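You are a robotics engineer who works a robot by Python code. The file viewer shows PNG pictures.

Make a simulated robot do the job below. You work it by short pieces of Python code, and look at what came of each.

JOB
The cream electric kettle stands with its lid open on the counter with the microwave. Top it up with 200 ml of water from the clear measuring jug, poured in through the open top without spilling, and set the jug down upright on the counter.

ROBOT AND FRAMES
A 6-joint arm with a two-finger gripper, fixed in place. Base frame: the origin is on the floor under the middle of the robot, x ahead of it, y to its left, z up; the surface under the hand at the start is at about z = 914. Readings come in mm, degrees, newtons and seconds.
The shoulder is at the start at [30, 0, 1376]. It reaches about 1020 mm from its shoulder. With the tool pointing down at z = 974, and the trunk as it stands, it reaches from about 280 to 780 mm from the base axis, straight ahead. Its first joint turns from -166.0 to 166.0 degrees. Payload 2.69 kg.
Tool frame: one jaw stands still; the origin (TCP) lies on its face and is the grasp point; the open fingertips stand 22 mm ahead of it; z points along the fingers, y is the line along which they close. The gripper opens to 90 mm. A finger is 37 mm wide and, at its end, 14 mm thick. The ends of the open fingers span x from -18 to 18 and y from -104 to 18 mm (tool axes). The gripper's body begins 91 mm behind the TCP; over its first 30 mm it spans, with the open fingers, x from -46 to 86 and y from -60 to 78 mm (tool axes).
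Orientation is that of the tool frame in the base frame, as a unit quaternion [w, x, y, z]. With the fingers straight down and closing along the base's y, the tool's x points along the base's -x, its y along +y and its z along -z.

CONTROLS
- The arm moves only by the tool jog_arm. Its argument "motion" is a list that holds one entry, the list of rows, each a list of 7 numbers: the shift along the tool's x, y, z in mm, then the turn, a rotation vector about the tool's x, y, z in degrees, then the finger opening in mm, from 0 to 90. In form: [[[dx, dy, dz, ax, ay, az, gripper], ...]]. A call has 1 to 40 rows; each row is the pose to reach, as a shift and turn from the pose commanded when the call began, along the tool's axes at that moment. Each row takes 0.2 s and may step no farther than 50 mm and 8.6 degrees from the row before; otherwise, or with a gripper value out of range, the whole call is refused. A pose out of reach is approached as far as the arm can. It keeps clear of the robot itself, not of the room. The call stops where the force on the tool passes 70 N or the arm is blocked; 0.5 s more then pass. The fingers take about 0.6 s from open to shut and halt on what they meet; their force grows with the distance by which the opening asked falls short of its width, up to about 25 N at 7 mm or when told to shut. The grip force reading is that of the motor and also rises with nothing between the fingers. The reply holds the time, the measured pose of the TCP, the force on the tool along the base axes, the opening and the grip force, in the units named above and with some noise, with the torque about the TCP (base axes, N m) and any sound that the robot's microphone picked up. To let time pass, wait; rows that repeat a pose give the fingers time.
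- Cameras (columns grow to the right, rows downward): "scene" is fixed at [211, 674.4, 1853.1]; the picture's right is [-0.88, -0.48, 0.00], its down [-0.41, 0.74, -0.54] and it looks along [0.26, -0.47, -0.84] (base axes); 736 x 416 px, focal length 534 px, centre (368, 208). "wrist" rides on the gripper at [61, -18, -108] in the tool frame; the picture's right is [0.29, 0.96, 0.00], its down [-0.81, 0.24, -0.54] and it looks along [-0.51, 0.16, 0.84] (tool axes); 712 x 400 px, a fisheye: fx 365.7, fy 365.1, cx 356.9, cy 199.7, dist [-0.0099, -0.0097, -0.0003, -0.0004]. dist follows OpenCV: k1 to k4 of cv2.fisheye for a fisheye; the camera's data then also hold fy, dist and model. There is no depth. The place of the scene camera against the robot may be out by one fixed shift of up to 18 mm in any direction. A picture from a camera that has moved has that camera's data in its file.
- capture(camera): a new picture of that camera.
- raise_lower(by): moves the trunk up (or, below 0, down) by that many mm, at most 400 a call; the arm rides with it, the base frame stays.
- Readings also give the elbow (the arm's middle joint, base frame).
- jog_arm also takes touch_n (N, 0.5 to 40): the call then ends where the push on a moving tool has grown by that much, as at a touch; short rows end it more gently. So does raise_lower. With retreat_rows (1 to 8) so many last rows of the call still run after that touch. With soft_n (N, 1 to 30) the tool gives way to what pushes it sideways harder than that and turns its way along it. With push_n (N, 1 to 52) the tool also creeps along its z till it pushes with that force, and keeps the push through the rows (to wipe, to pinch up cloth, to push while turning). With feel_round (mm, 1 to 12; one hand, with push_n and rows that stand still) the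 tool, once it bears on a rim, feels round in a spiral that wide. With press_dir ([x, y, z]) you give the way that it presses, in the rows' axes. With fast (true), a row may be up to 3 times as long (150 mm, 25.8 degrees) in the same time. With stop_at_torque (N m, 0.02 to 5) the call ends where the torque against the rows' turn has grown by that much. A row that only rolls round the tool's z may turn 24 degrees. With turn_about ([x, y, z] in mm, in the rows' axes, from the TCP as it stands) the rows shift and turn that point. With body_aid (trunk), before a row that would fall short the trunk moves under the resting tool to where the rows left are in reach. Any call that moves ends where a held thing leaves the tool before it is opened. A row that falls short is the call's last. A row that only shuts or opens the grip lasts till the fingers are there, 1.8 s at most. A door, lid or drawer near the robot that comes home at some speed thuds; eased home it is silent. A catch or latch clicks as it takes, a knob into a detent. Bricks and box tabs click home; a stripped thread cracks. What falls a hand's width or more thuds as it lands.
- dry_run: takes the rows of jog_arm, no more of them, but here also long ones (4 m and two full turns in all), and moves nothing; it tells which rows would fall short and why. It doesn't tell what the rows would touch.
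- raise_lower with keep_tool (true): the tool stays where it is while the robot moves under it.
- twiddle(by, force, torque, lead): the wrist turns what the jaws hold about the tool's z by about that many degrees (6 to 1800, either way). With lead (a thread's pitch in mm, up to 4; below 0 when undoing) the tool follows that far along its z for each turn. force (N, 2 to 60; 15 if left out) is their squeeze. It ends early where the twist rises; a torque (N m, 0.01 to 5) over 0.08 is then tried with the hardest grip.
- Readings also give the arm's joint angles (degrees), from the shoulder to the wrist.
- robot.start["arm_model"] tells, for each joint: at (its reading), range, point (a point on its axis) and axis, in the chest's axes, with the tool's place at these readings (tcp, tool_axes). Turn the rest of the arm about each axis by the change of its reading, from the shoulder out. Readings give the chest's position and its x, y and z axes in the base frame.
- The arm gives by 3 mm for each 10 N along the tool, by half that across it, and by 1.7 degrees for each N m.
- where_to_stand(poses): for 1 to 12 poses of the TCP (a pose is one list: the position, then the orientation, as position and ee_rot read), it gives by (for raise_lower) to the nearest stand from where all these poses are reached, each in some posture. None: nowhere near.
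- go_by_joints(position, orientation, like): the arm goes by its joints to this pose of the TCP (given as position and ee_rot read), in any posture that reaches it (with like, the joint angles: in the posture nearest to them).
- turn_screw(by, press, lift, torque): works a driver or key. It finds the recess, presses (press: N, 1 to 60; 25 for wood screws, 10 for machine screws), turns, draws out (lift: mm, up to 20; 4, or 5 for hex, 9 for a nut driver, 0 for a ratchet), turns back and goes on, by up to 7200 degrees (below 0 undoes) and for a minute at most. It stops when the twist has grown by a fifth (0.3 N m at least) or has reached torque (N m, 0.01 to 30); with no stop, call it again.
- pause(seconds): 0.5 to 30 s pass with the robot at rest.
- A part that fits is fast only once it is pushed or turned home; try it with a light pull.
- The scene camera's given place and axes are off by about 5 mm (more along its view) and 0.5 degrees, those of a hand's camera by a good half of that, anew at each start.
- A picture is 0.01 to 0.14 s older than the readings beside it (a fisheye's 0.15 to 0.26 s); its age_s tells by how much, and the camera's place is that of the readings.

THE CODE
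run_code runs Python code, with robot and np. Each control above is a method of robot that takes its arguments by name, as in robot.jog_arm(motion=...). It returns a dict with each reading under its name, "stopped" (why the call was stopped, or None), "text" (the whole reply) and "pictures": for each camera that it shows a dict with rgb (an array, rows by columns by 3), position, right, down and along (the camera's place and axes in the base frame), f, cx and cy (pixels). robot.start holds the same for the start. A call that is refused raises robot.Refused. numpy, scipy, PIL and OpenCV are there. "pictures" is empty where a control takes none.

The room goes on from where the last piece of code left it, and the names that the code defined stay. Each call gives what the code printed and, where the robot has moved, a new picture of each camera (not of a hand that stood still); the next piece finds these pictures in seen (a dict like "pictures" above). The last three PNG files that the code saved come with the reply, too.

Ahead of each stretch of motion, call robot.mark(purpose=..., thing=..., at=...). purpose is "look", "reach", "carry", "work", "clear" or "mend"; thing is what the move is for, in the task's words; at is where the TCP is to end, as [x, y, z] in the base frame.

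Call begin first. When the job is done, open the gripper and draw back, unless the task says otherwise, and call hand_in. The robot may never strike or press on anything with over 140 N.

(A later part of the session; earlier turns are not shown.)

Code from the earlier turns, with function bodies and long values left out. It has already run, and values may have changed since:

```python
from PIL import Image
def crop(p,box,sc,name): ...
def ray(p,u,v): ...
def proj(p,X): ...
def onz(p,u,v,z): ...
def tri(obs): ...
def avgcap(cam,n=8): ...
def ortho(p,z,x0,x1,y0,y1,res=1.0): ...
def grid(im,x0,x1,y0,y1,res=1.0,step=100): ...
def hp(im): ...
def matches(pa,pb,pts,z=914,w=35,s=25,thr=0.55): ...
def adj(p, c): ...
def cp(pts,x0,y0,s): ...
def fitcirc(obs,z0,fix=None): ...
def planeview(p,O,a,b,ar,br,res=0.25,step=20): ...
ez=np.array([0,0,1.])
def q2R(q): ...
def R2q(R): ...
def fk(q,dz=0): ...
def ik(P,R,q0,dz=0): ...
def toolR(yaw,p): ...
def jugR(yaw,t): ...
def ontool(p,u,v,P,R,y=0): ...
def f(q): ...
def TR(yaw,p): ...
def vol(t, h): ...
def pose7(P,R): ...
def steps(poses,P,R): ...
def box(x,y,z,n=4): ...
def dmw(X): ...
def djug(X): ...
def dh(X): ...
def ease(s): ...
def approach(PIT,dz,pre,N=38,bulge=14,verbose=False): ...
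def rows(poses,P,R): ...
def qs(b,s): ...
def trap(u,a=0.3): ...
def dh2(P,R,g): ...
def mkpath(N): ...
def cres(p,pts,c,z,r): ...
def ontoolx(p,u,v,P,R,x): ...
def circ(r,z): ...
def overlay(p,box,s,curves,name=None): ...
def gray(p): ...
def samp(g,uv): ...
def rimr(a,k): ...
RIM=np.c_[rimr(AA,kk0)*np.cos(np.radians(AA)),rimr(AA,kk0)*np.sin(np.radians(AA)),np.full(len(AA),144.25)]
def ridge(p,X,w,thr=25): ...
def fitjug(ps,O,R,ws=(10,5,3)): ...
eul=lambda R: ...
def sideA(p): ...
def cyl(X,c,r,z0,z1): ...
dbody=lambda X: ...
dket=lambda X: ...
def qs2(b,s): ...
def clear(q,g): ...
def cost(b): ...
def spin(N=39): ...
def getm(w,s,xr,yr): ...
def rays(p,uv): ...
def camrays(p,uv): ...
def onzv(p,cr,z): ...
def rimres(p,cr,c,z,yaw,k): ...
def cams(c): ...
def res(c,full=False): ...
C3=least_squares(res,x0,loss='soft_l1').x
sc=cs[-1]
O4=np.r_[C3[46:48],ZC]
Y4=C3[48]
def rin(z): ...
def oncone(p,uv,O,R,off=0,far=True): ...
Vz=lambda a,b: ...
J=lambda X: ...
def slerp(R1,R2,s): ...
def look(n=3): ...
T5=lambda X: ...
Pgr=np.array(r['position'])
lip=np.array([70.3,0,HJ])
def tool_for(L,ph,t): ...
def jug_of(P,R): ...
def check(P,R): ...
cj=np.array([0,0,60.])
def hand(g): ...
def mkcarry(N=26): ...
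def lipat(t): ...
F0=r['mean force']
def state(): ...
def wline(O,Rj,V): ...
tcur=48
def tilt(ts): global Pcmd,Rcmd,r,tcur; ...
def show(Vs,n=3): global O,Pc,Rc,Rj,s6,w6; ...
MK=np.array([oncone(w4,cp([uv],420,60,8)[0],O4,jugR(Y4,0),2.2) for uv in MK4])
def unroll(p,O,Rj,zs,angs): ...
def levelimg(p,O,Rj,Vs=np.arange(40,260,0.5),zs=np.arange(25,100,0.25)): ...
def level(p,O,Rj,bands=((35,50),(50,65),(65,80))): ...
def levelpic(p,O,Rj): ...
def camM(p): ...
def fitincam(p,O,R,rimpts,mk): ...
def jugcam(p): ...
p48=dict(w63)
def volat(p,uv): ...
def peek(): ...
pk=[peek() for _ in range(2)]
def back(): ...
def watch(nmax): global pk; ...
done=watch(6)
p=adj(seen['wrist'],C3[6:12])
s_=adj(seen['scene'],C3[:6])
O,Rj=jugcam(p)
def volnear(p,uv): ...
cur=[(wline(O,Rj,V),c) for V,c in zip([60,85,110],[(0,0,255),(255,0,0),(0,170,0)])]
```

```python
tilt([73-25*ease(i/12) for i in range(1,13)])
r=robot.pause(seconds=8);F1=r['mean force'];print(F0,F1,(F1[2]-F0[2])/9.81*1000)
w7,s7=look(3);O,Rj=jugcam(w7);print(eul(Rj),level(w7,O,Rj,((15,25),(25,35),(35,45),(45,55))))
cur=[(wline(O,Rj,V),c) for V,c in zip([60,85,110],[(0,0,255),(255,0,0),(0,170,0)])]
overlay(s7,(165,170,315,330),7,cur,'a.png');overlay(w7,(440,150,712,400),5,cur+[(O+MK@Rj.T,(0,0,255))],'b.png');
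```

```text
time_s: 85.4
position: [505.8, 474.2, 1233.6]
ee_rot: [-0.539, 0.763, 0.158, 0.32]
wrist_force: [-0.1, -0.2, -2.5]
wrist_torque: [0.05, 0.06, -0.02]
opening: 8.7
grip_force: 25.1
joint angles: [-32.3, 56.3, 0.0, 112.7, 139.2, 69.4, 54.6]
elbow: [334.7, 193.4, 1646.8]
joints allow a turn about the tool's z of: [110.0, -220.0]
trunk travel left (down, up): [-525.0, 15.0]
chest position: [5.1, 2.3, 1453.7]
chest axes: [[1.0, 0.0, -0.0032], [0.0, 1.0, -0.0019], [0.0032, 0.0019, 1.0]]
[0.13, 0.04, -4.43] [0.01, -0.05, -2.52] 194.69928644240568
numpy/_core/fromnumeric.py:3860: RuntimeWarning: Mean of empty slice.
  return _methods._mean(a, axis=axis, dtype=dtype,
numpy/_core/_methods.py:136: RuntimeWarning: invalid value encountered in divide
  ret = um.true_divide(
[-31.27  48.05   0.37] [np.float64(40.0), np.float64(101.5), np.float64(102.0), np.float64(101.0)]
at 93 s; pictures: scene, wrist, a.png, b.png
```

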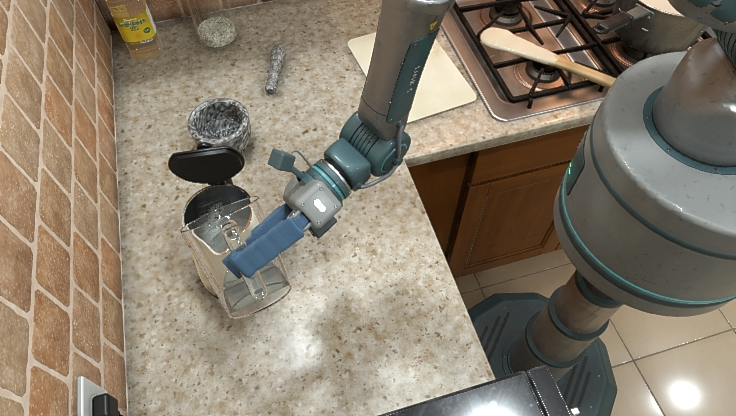

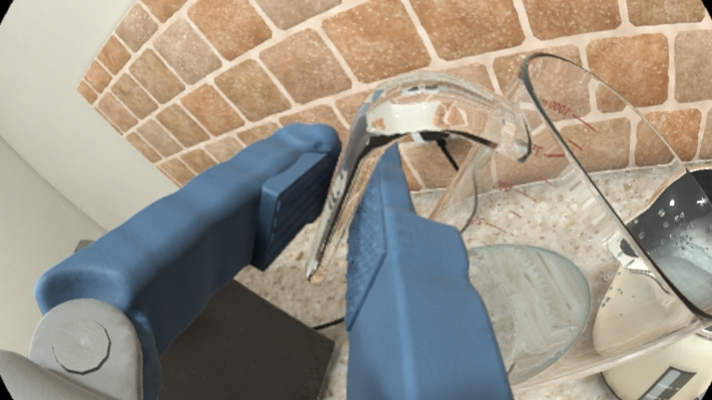

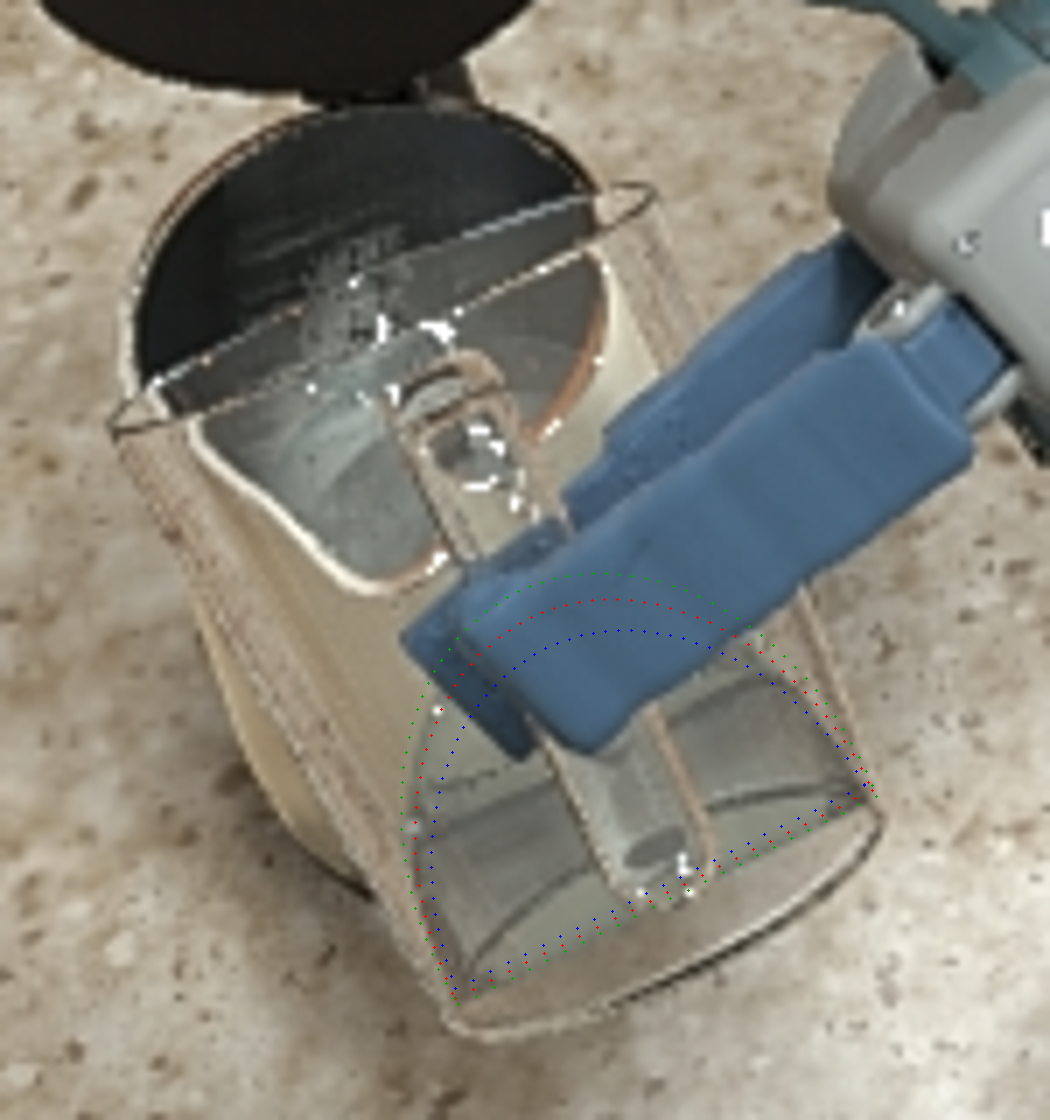

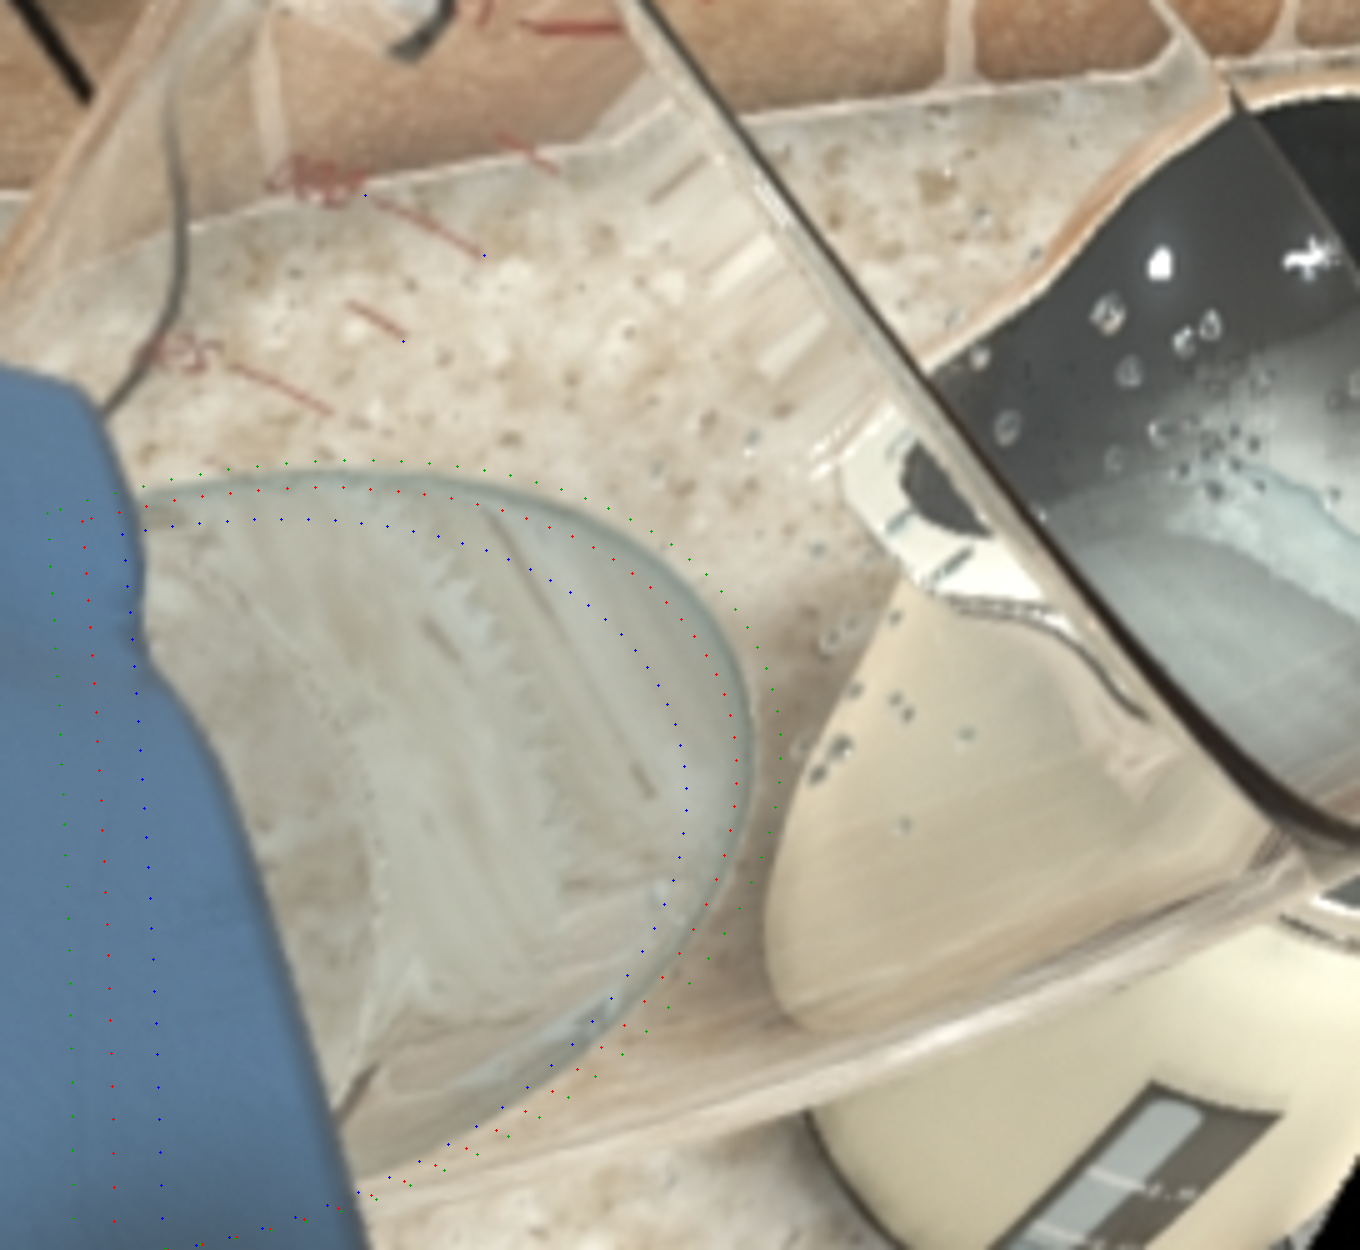

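```python
tilt([48+26.1*(1-(1-ease(i/20))**1.35) for i in range(1,20)])
pk=[]
for i in range(8):
    pk.append(peek());v=[x[1] for x in pk]
    if len(v)>=3 and np.mean(v[-3:])<=86 or len(v)>=2 and np.mean(v[-2:])<=81: break
ok=np.mean(v[-3:])<=88
if ok:
    t1=tcur;tilt([t1-(t1-48)*ease(i/12) for i in range(1,13)])
    r=robot.pause(seconds=6);F2=r['mean force'];print(F0,F2,(F2[2]-F0[2])/9.81*1000)
    w8,s8=look(3);O,Rj=jugcam(w8);print(eul(Rj),level(w8,O,Rj,((25,35),(35,45),(45,55))))
    cur=[(wline(O,Rj,V),c) for V,c in zip([60,85,110],[(0,0,255),(255,0,0),(0,170,0)])]
    overlay(w8,(440,150,712,400),5,cur+[(O+MK@Rj.T,(0,0,255))],'b.png')
Image.fromarray(np.hstack([overlay(p,(460,150,712,400),3,[]) for p,_ in (pk[0],pk[-1])])).save('a.png')
```

```text
time_s: 97.4
position: [555.4, 442.4, 1270.6]
ee_rot: [-0.647, 0.74, 0.015, 0.182]
wrist_force: [0.4, -0.2, -1.1]
wrist_torque: [-0.01, -0.02, -0.01]
opening: 8.7
grip_force: 24.9
joint angles: [-24.6, 56.8, 0.0, 106.5, 126.7, 74.3, 86.2]
elbow: [358.9, 147.7, 1643.9]
joints allow a turn about the tool's z of: [80.0, -250.0]
trunk travel left (down, up): [-525.0, 15.0]
chest position: [4.0, 2.5, 1453.4]
chest axes: [[1.0, 0.0, -0.0036], [0.0, 1.0, -0.0017], [0.0036, 0.0017, 1.0]]
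None [92. 90. 84.] 74.11
None [81.  78.5 78.5] 74.1
None [78.  77.5 73. ] 74.1
time_s: 102.1
position: [504.4, 472.5, 1232.5]
ee_rot: [-0.539, 0.764, 0.158, 0.318]
wrist_force: [0.2, -1.0, -2.5]
wrist_torque: [0.08, 0.07, 0.0]
opening: 8.7
grip_force: 25.0
joint angles: [-32.2, 56.3, 0.0, 112.9, 139.0, 69.4, 54.8]
elbow: [334.6, 191.0, 1648.5]
joints allow a turn about the tool's z of: [110.0, -220.0]
trunk travel left (down, up): [-525.0, 15.0]
chest position: [4.4, 3.8, 1453.8]
chest axes: [[1.0, 0.0, -0.0032], [0.0, 1.0, -0.002], [0.0032, 0.002, 1.0]]
[0.13, 0.04, -4.43] [0.04, -0.03, -2.36] 211.00917431192659
[-31.38  48.29   0.06] [np.float64(89.0), np.float64(90.0), np.float64(89.0)]
at 108 s; pictures: scene, wrist, b.png, a.png
```

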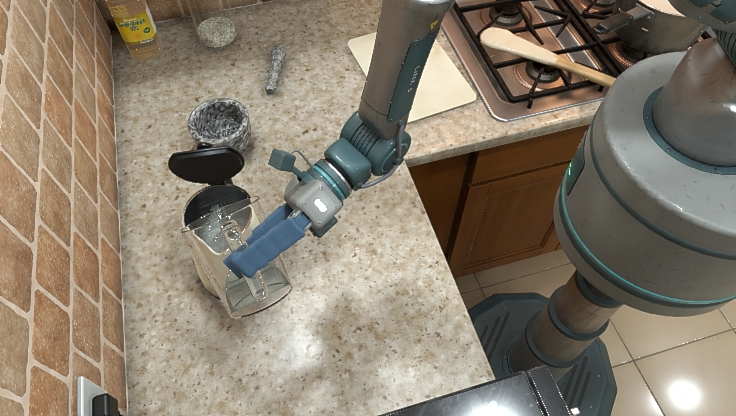

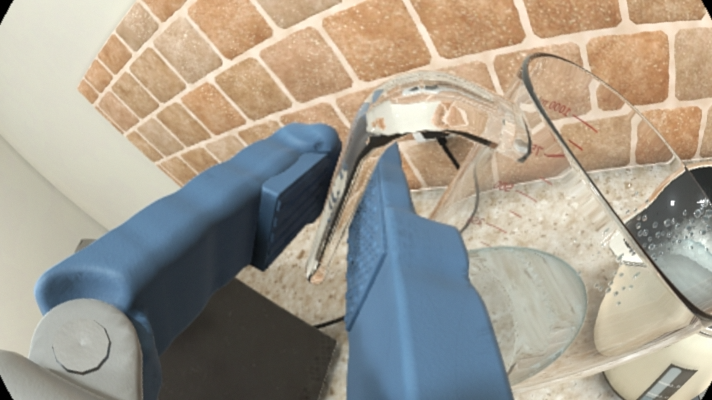

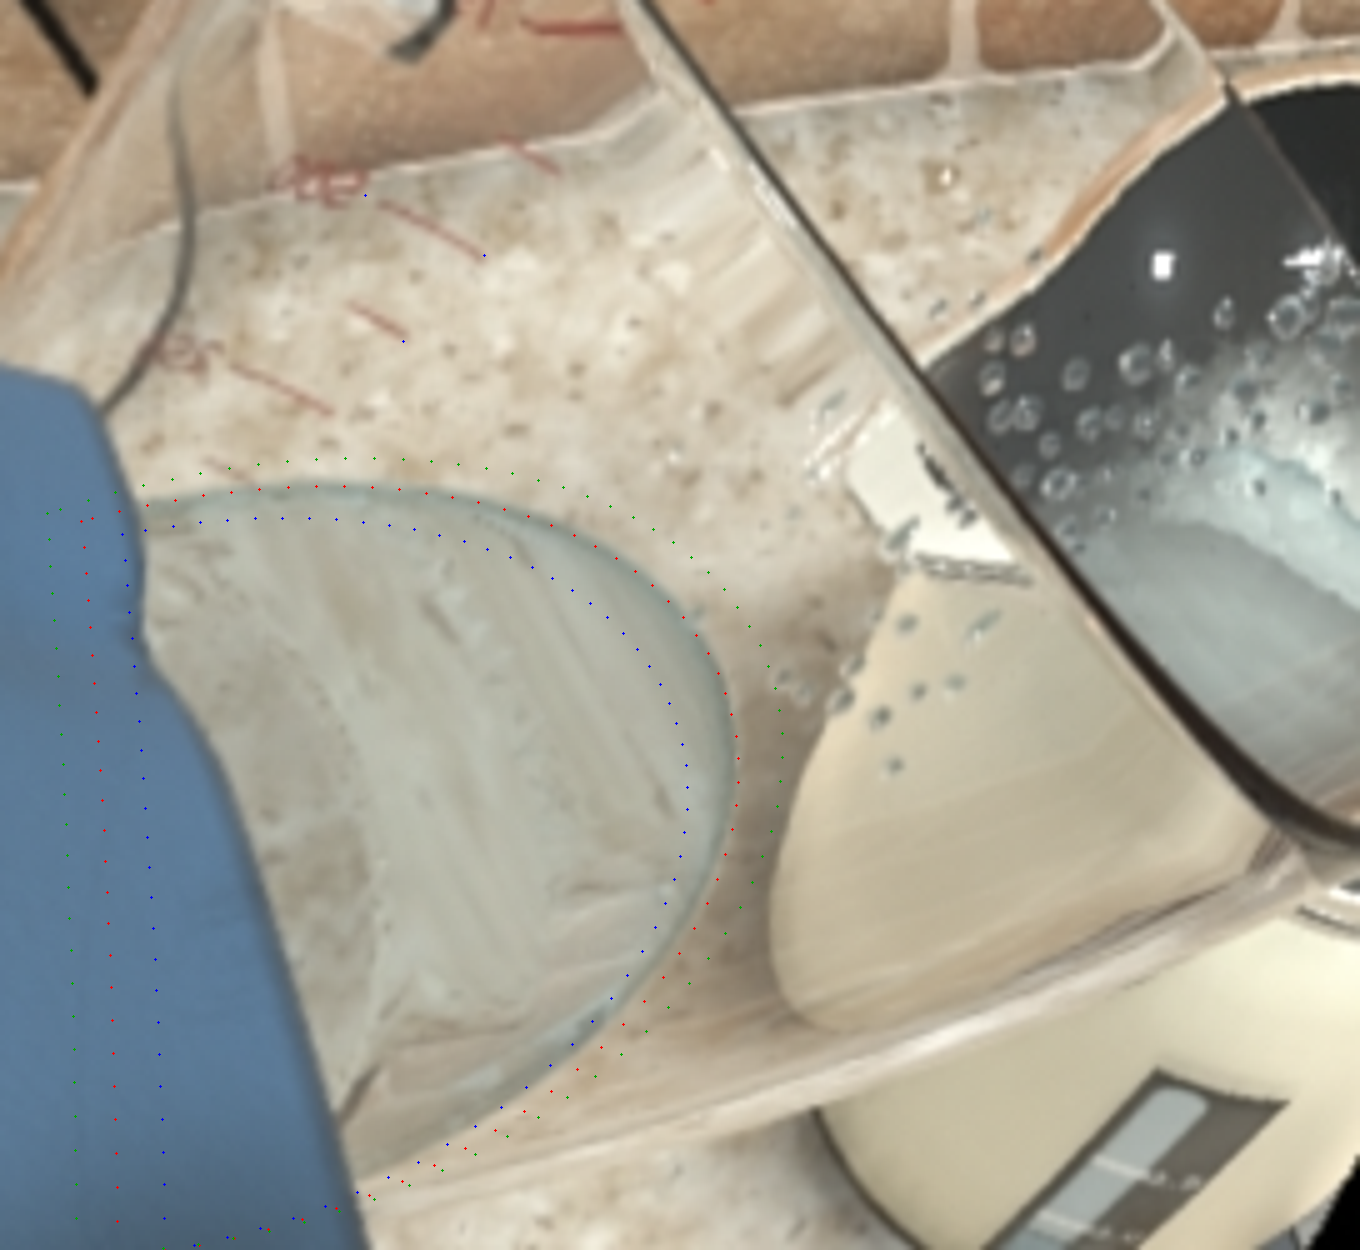

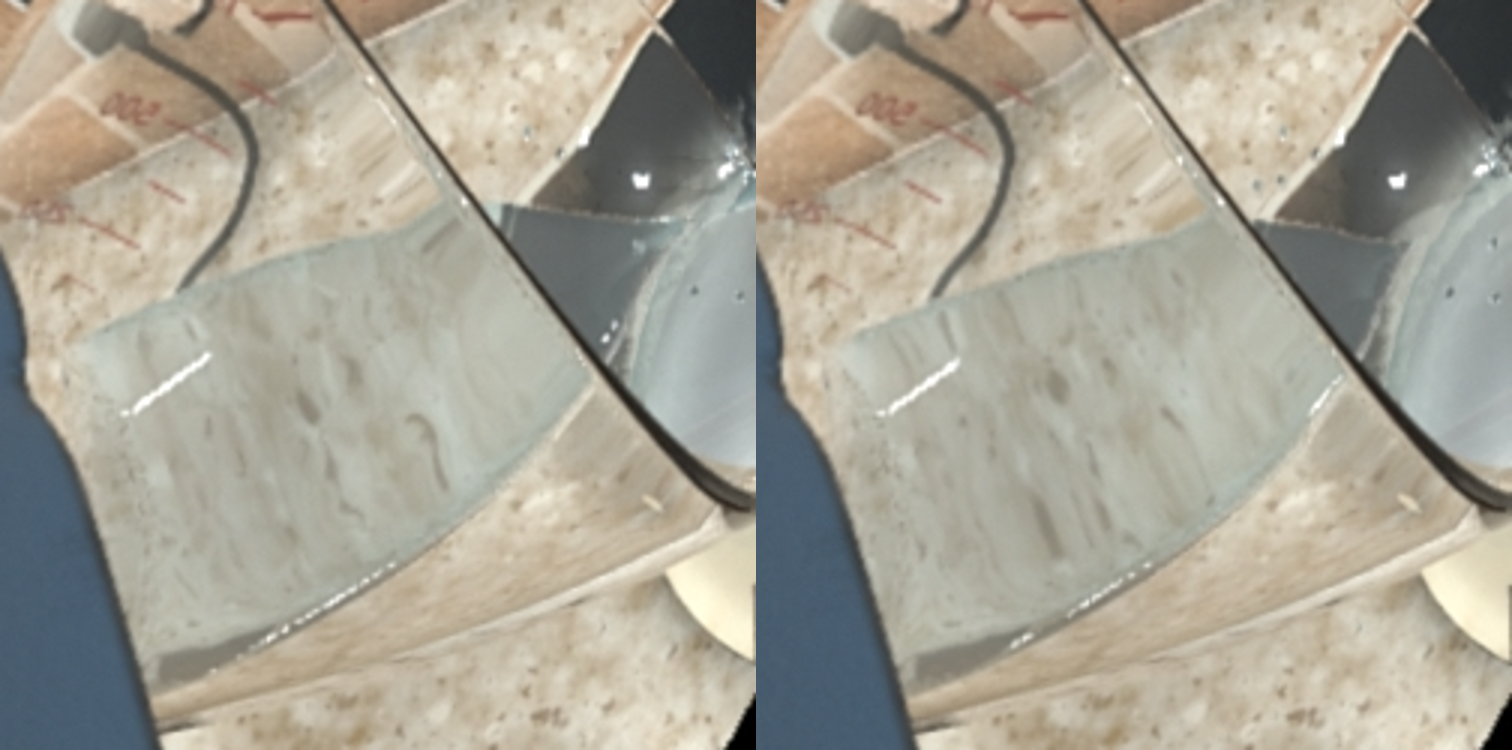

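```python
Pc=np.array(r['position']);Rc=q2R(r['ee_rot']);Oc,Rjc=jug_of(Pc,Rc);ya,ta,_=eul(Rjc);ca=Oc+Rjc@cj;cb=O4+[0,0,60+9]
N=24;ret=[]
for i in range(1,N+1):
    u=i/N;s=ease(u/0.88)
    c=ca+(cb-ca)*[s,s,ease((u-0.2)/0.8)];ph=ya+(Y4-ya)*s;t=ta*(1-ease(u/0.72))
    ret.append((*tool_for(c+jugR(ph,t)@(lip-cj),ph,t),0))
ck=np.array([check(P,R) for P,R,_ in ret]);print(ck.T,steps(ret,Pc,Rc))
rw=rows(ret,Pc,Rc);d=robot.dry_run(motion=[rw])['text'];print(d)
if 'every row' in d and ck[:,:5].min()>=10:
    robot.mark(purpose="carry",thing="clear measuring jug",at=[float(x) for x in Pgr])
    r=robot.jog_arm(motion=[rw]);print(r['text'])
    Pc=np.array(r['position']);Rc=q2R(r['ee_rot']);h=Pc[2]-Pgr[2]+1.5
    r=robot.jog_arm(motion=[rows([(Pc-ez*h*f,Rc,0) for f in (0.3,0.55,0.75,0.9,1.0)],Pc,Rc)],touch_n=3.5);print(r['text'])
    r=robot.pause(seconds=0.6);print(r['mean force'],r['wrist_torque'],J(np.array(r['position'])))
```

```text
[[ 16.  19.  24.  31.  40.  50.  60.  72.  82.  92. 104. 118. 132. 145. 158. 170. 180. 188. 194. 199. 200. 200. 200. 200.]
 [ 72.  73.  76.  80.  85.  91.  99. 110. 122. 136. 152. 169. 186. 202. 218. 232. 244. 254. 262. 267. 270. 270. 271. 271.]
 [ 96.  99. 104. 110. 118. 126. 133. 141. 149. 157. 165. 173. 182. 190. 197. 205. 211. 216. 219. 221. 221. 221. 221. 221.]
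 [ 73.  78.  86.  96. 104. 113. 124. 136. 148. 161. 176. 190. 203. 216. 227. 236. 242. 245. 248. 250. 252. 252. 252. 252.]
 [184. 182. 180. 177. 173. 170. 166. 163. 159. 156. 152. 148. 144. 137. 130. 123. 118. 114. 111. 110. 109. 109. 109. 109.]
 [155. 155. 155. 154. 154. 153. 149. 144. 138. 130. 122. 113. 103.  92.  81.  70.  58.  47.  37.  27.  20.  14.  10.   9.]] (np.float64(27.725285105707112), np.float64(5.706851585468934))
every row is in reach
time_s: 113.3
position: [240.1, 328.8, 1009.3]
ee_rot: [-0.483, 0.435, 0.684, 0.332]
wrist_force: [-0.1, 0.1, -2.6]
wrist_torque: [-0.11, 0.21, -0.03]
opening: 8.7
grip_force: 25.0
joint angles: [-22.1, 84.9, 0.0, 115.0, 95.7, 72.6, -23.1]
elbow: [407.3, 153.8, 1449.1]
joints allow a turn about the tool's z of: [190.0, -150.0]
trunk travel left (down, up): [-525.0, 15.0]
chest position: [4.6, 2.0, 1453.1]
chest axes: [[1.0, 0.0, -0.0031], [0.0, 1.0, -0.0013], [0.0031, 0.0013, 1.0]]
time_s: 114.6
position: [239.3, 329.7, 1002.4]
ee_rot: [-0.483, 0.434, 0.684, 0.333]
wrist_force: [-0.9, -0.7, 1.0]
wrist_torque: [0.03, 0.11, 0.0]
opening: 8.7
grip_force: 25.1
joint angles: [-22.1, 86.0, 0.0, 113.9, 95.7, 72.7, -23.3]
elbow: [406.5, 154.1, 1445.0]
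joints allow a turn about the tool's z of: [190.0, -150.0]
trunk travel left (down, up): [-525.0, 15.0]
chest position: [4.5, 1.8, 1453.1]
chest axes: [[1.0, 0.0, -0.0029], [0.0, 1.0, -0.0012], [0.0029, 0.0012, 1.0]]
[-0.97, -0.53, 0.2] [0.06, 0.09, -0.02] [-87.28  -1.82  88.14]
at 115 s; pictures: scene, wrist
```

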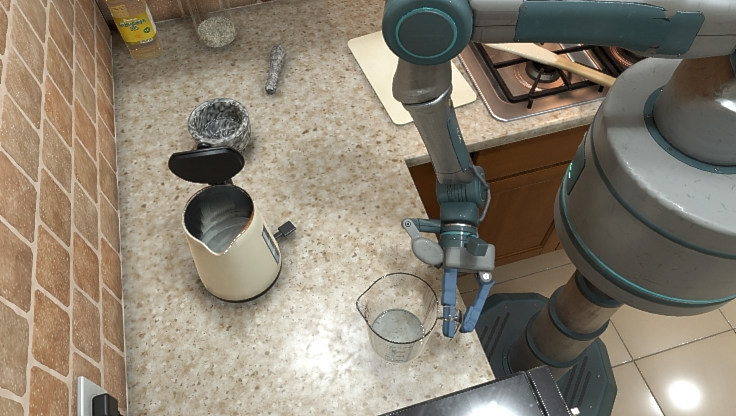

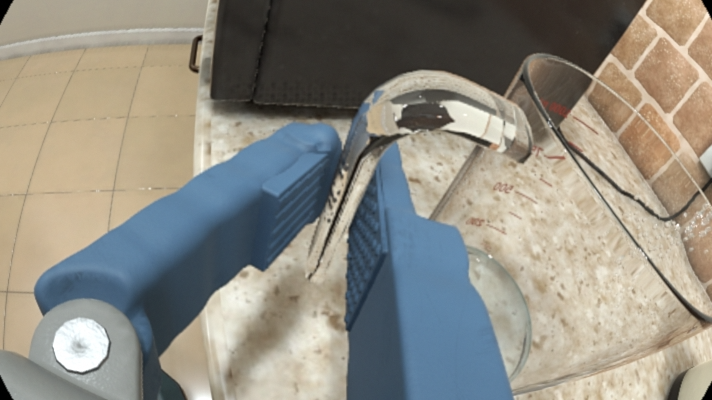

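```python
w9,s9=look(3);O,Rj=jugcam(w9);print(eul(Rj),O)
cur=[(wline(O,Rj,V),c) for V,c in zip([55,83,110],[(0,0,255),(255,0,0),(0,170,0)])]
overlay(w9,(440,170,580,400),6,cur+[(O+MK@Rj.T,(0,0,255))],'a.png')
Image.fromarray(np.hstack([overlay(p,(130,130,340,360),4,[]) for p in (sc,s9)])).save('b.png')
```

```text
[24.09 -0.11 -0.47] [320.27 362.9  916.41]
at 115 s; pictures: a.png, b.png
```

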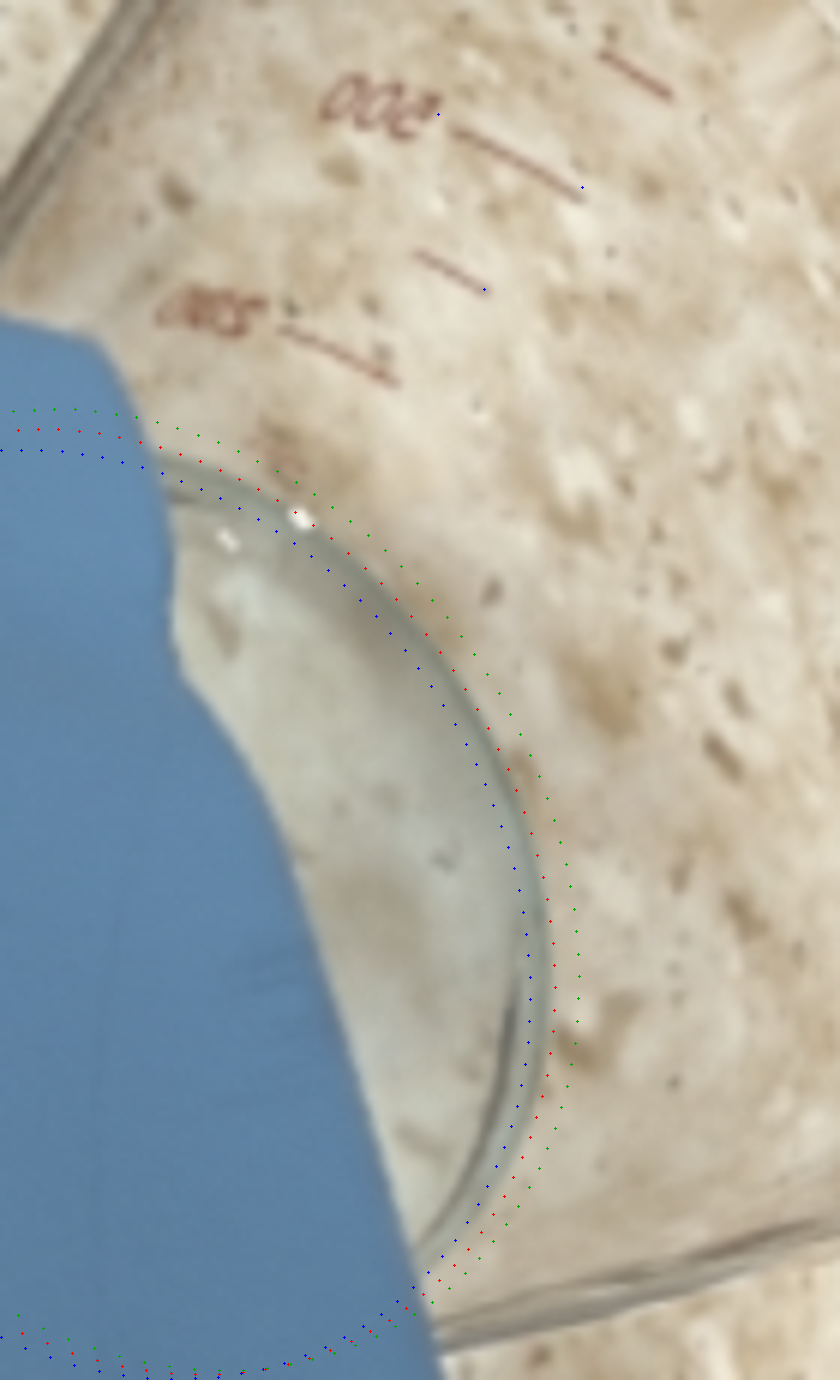

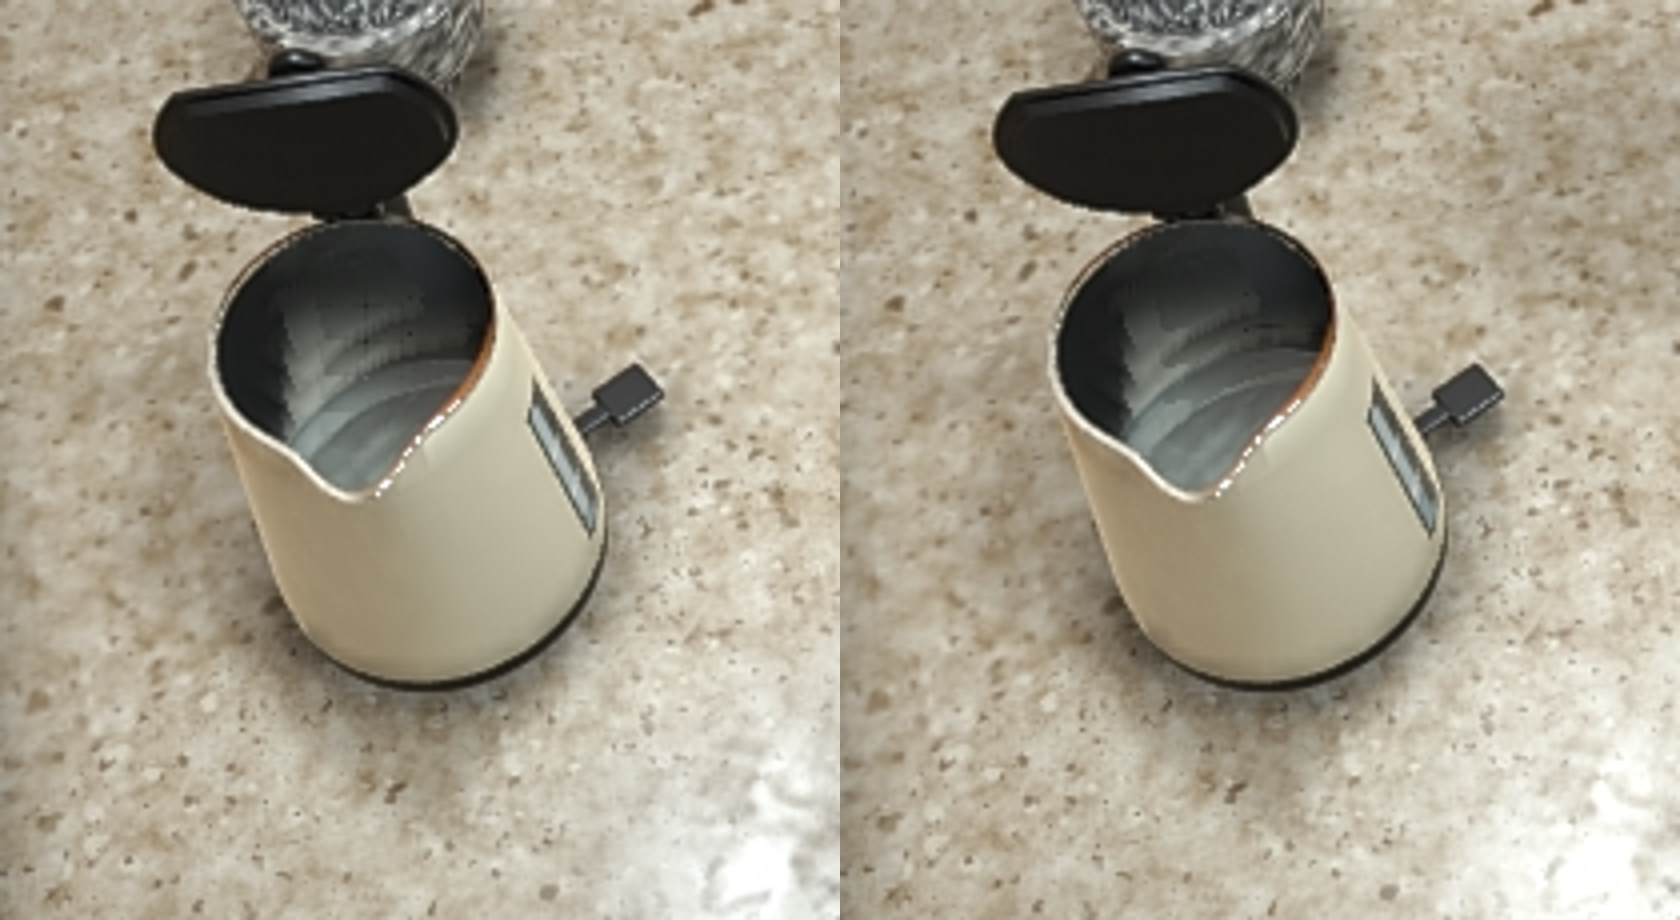

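```python
Pc=np.array(r['position']);Rc=q2R(r['ee_rot'])
rw=[[0,0,0,0,0,0,24],[0,2.5,-2,0,0,0,32]]
for i in range(1,10):
    s=ease(i/9);rw.append([float(45*ease((i-3)/6)),3.5,float(-2-118*s),0,0,0,float(min(90,32+8*i))])
d=robot.dry_run(motion=[rw])['text'];print(d)
if 'every row' in d:
    robot.mark(purpose="clear",thing="clear measuring jug",at=[float(x) for x in Pc+Rc@rw[-1][:3]])
    r=robot.jog_arm(motion=[rw]);print(r['text'])
```

```text
every row is in reach
time_s: 118.6
position: [279.6, 238.3, 1081.1]
ee_rot: [-0.481, 0.435, 0.684, 0.334]
wrist_force: [-0.2, -0.1, 0.0]
wrist_torque: [-0.02, 0.0, -0.01]
opening: 88.3
grip_force: 0.0
joint angles: [-5.0, 74.0, 0.0, 122.2, 78.0, 67.4, -19.0]
elbow: [428.0, 35.3, 1529.4]
joints allow a turn about the tool's z of: [190.0, -150.0]
trunk travel left (down, up): [-525.0, 15.0]
chest position: [5.3, 0.9, 1453.6]
chest axes: [[1.0, 0.0, -0.0031], [0.0, 1.0, -0.0004], [0.0031, 0.0004, 1.0]]
at 119 s; pictures: scene, wrist
```

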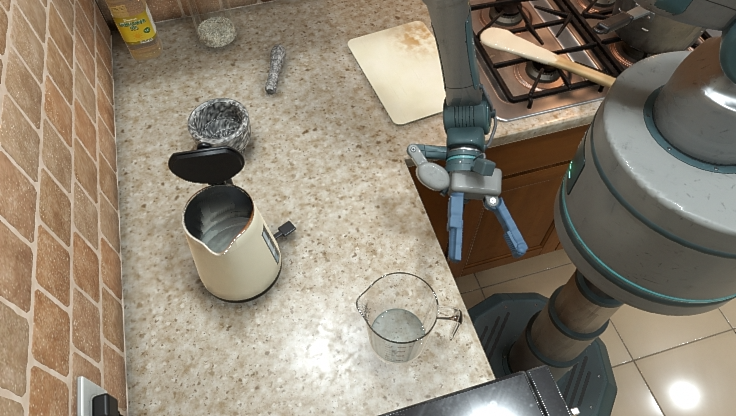

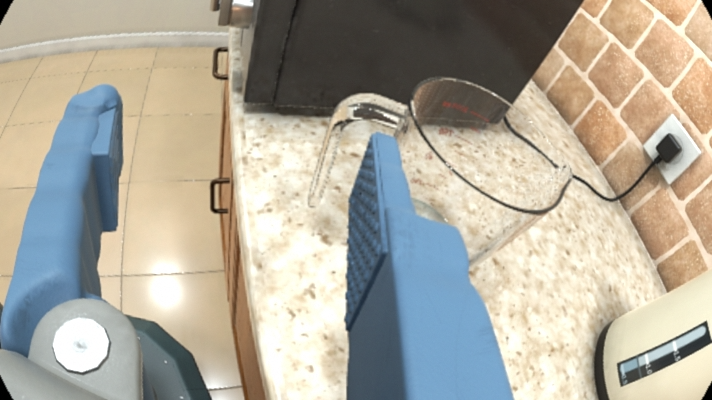

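Request:
hand_in()

```text
Handed in.
```

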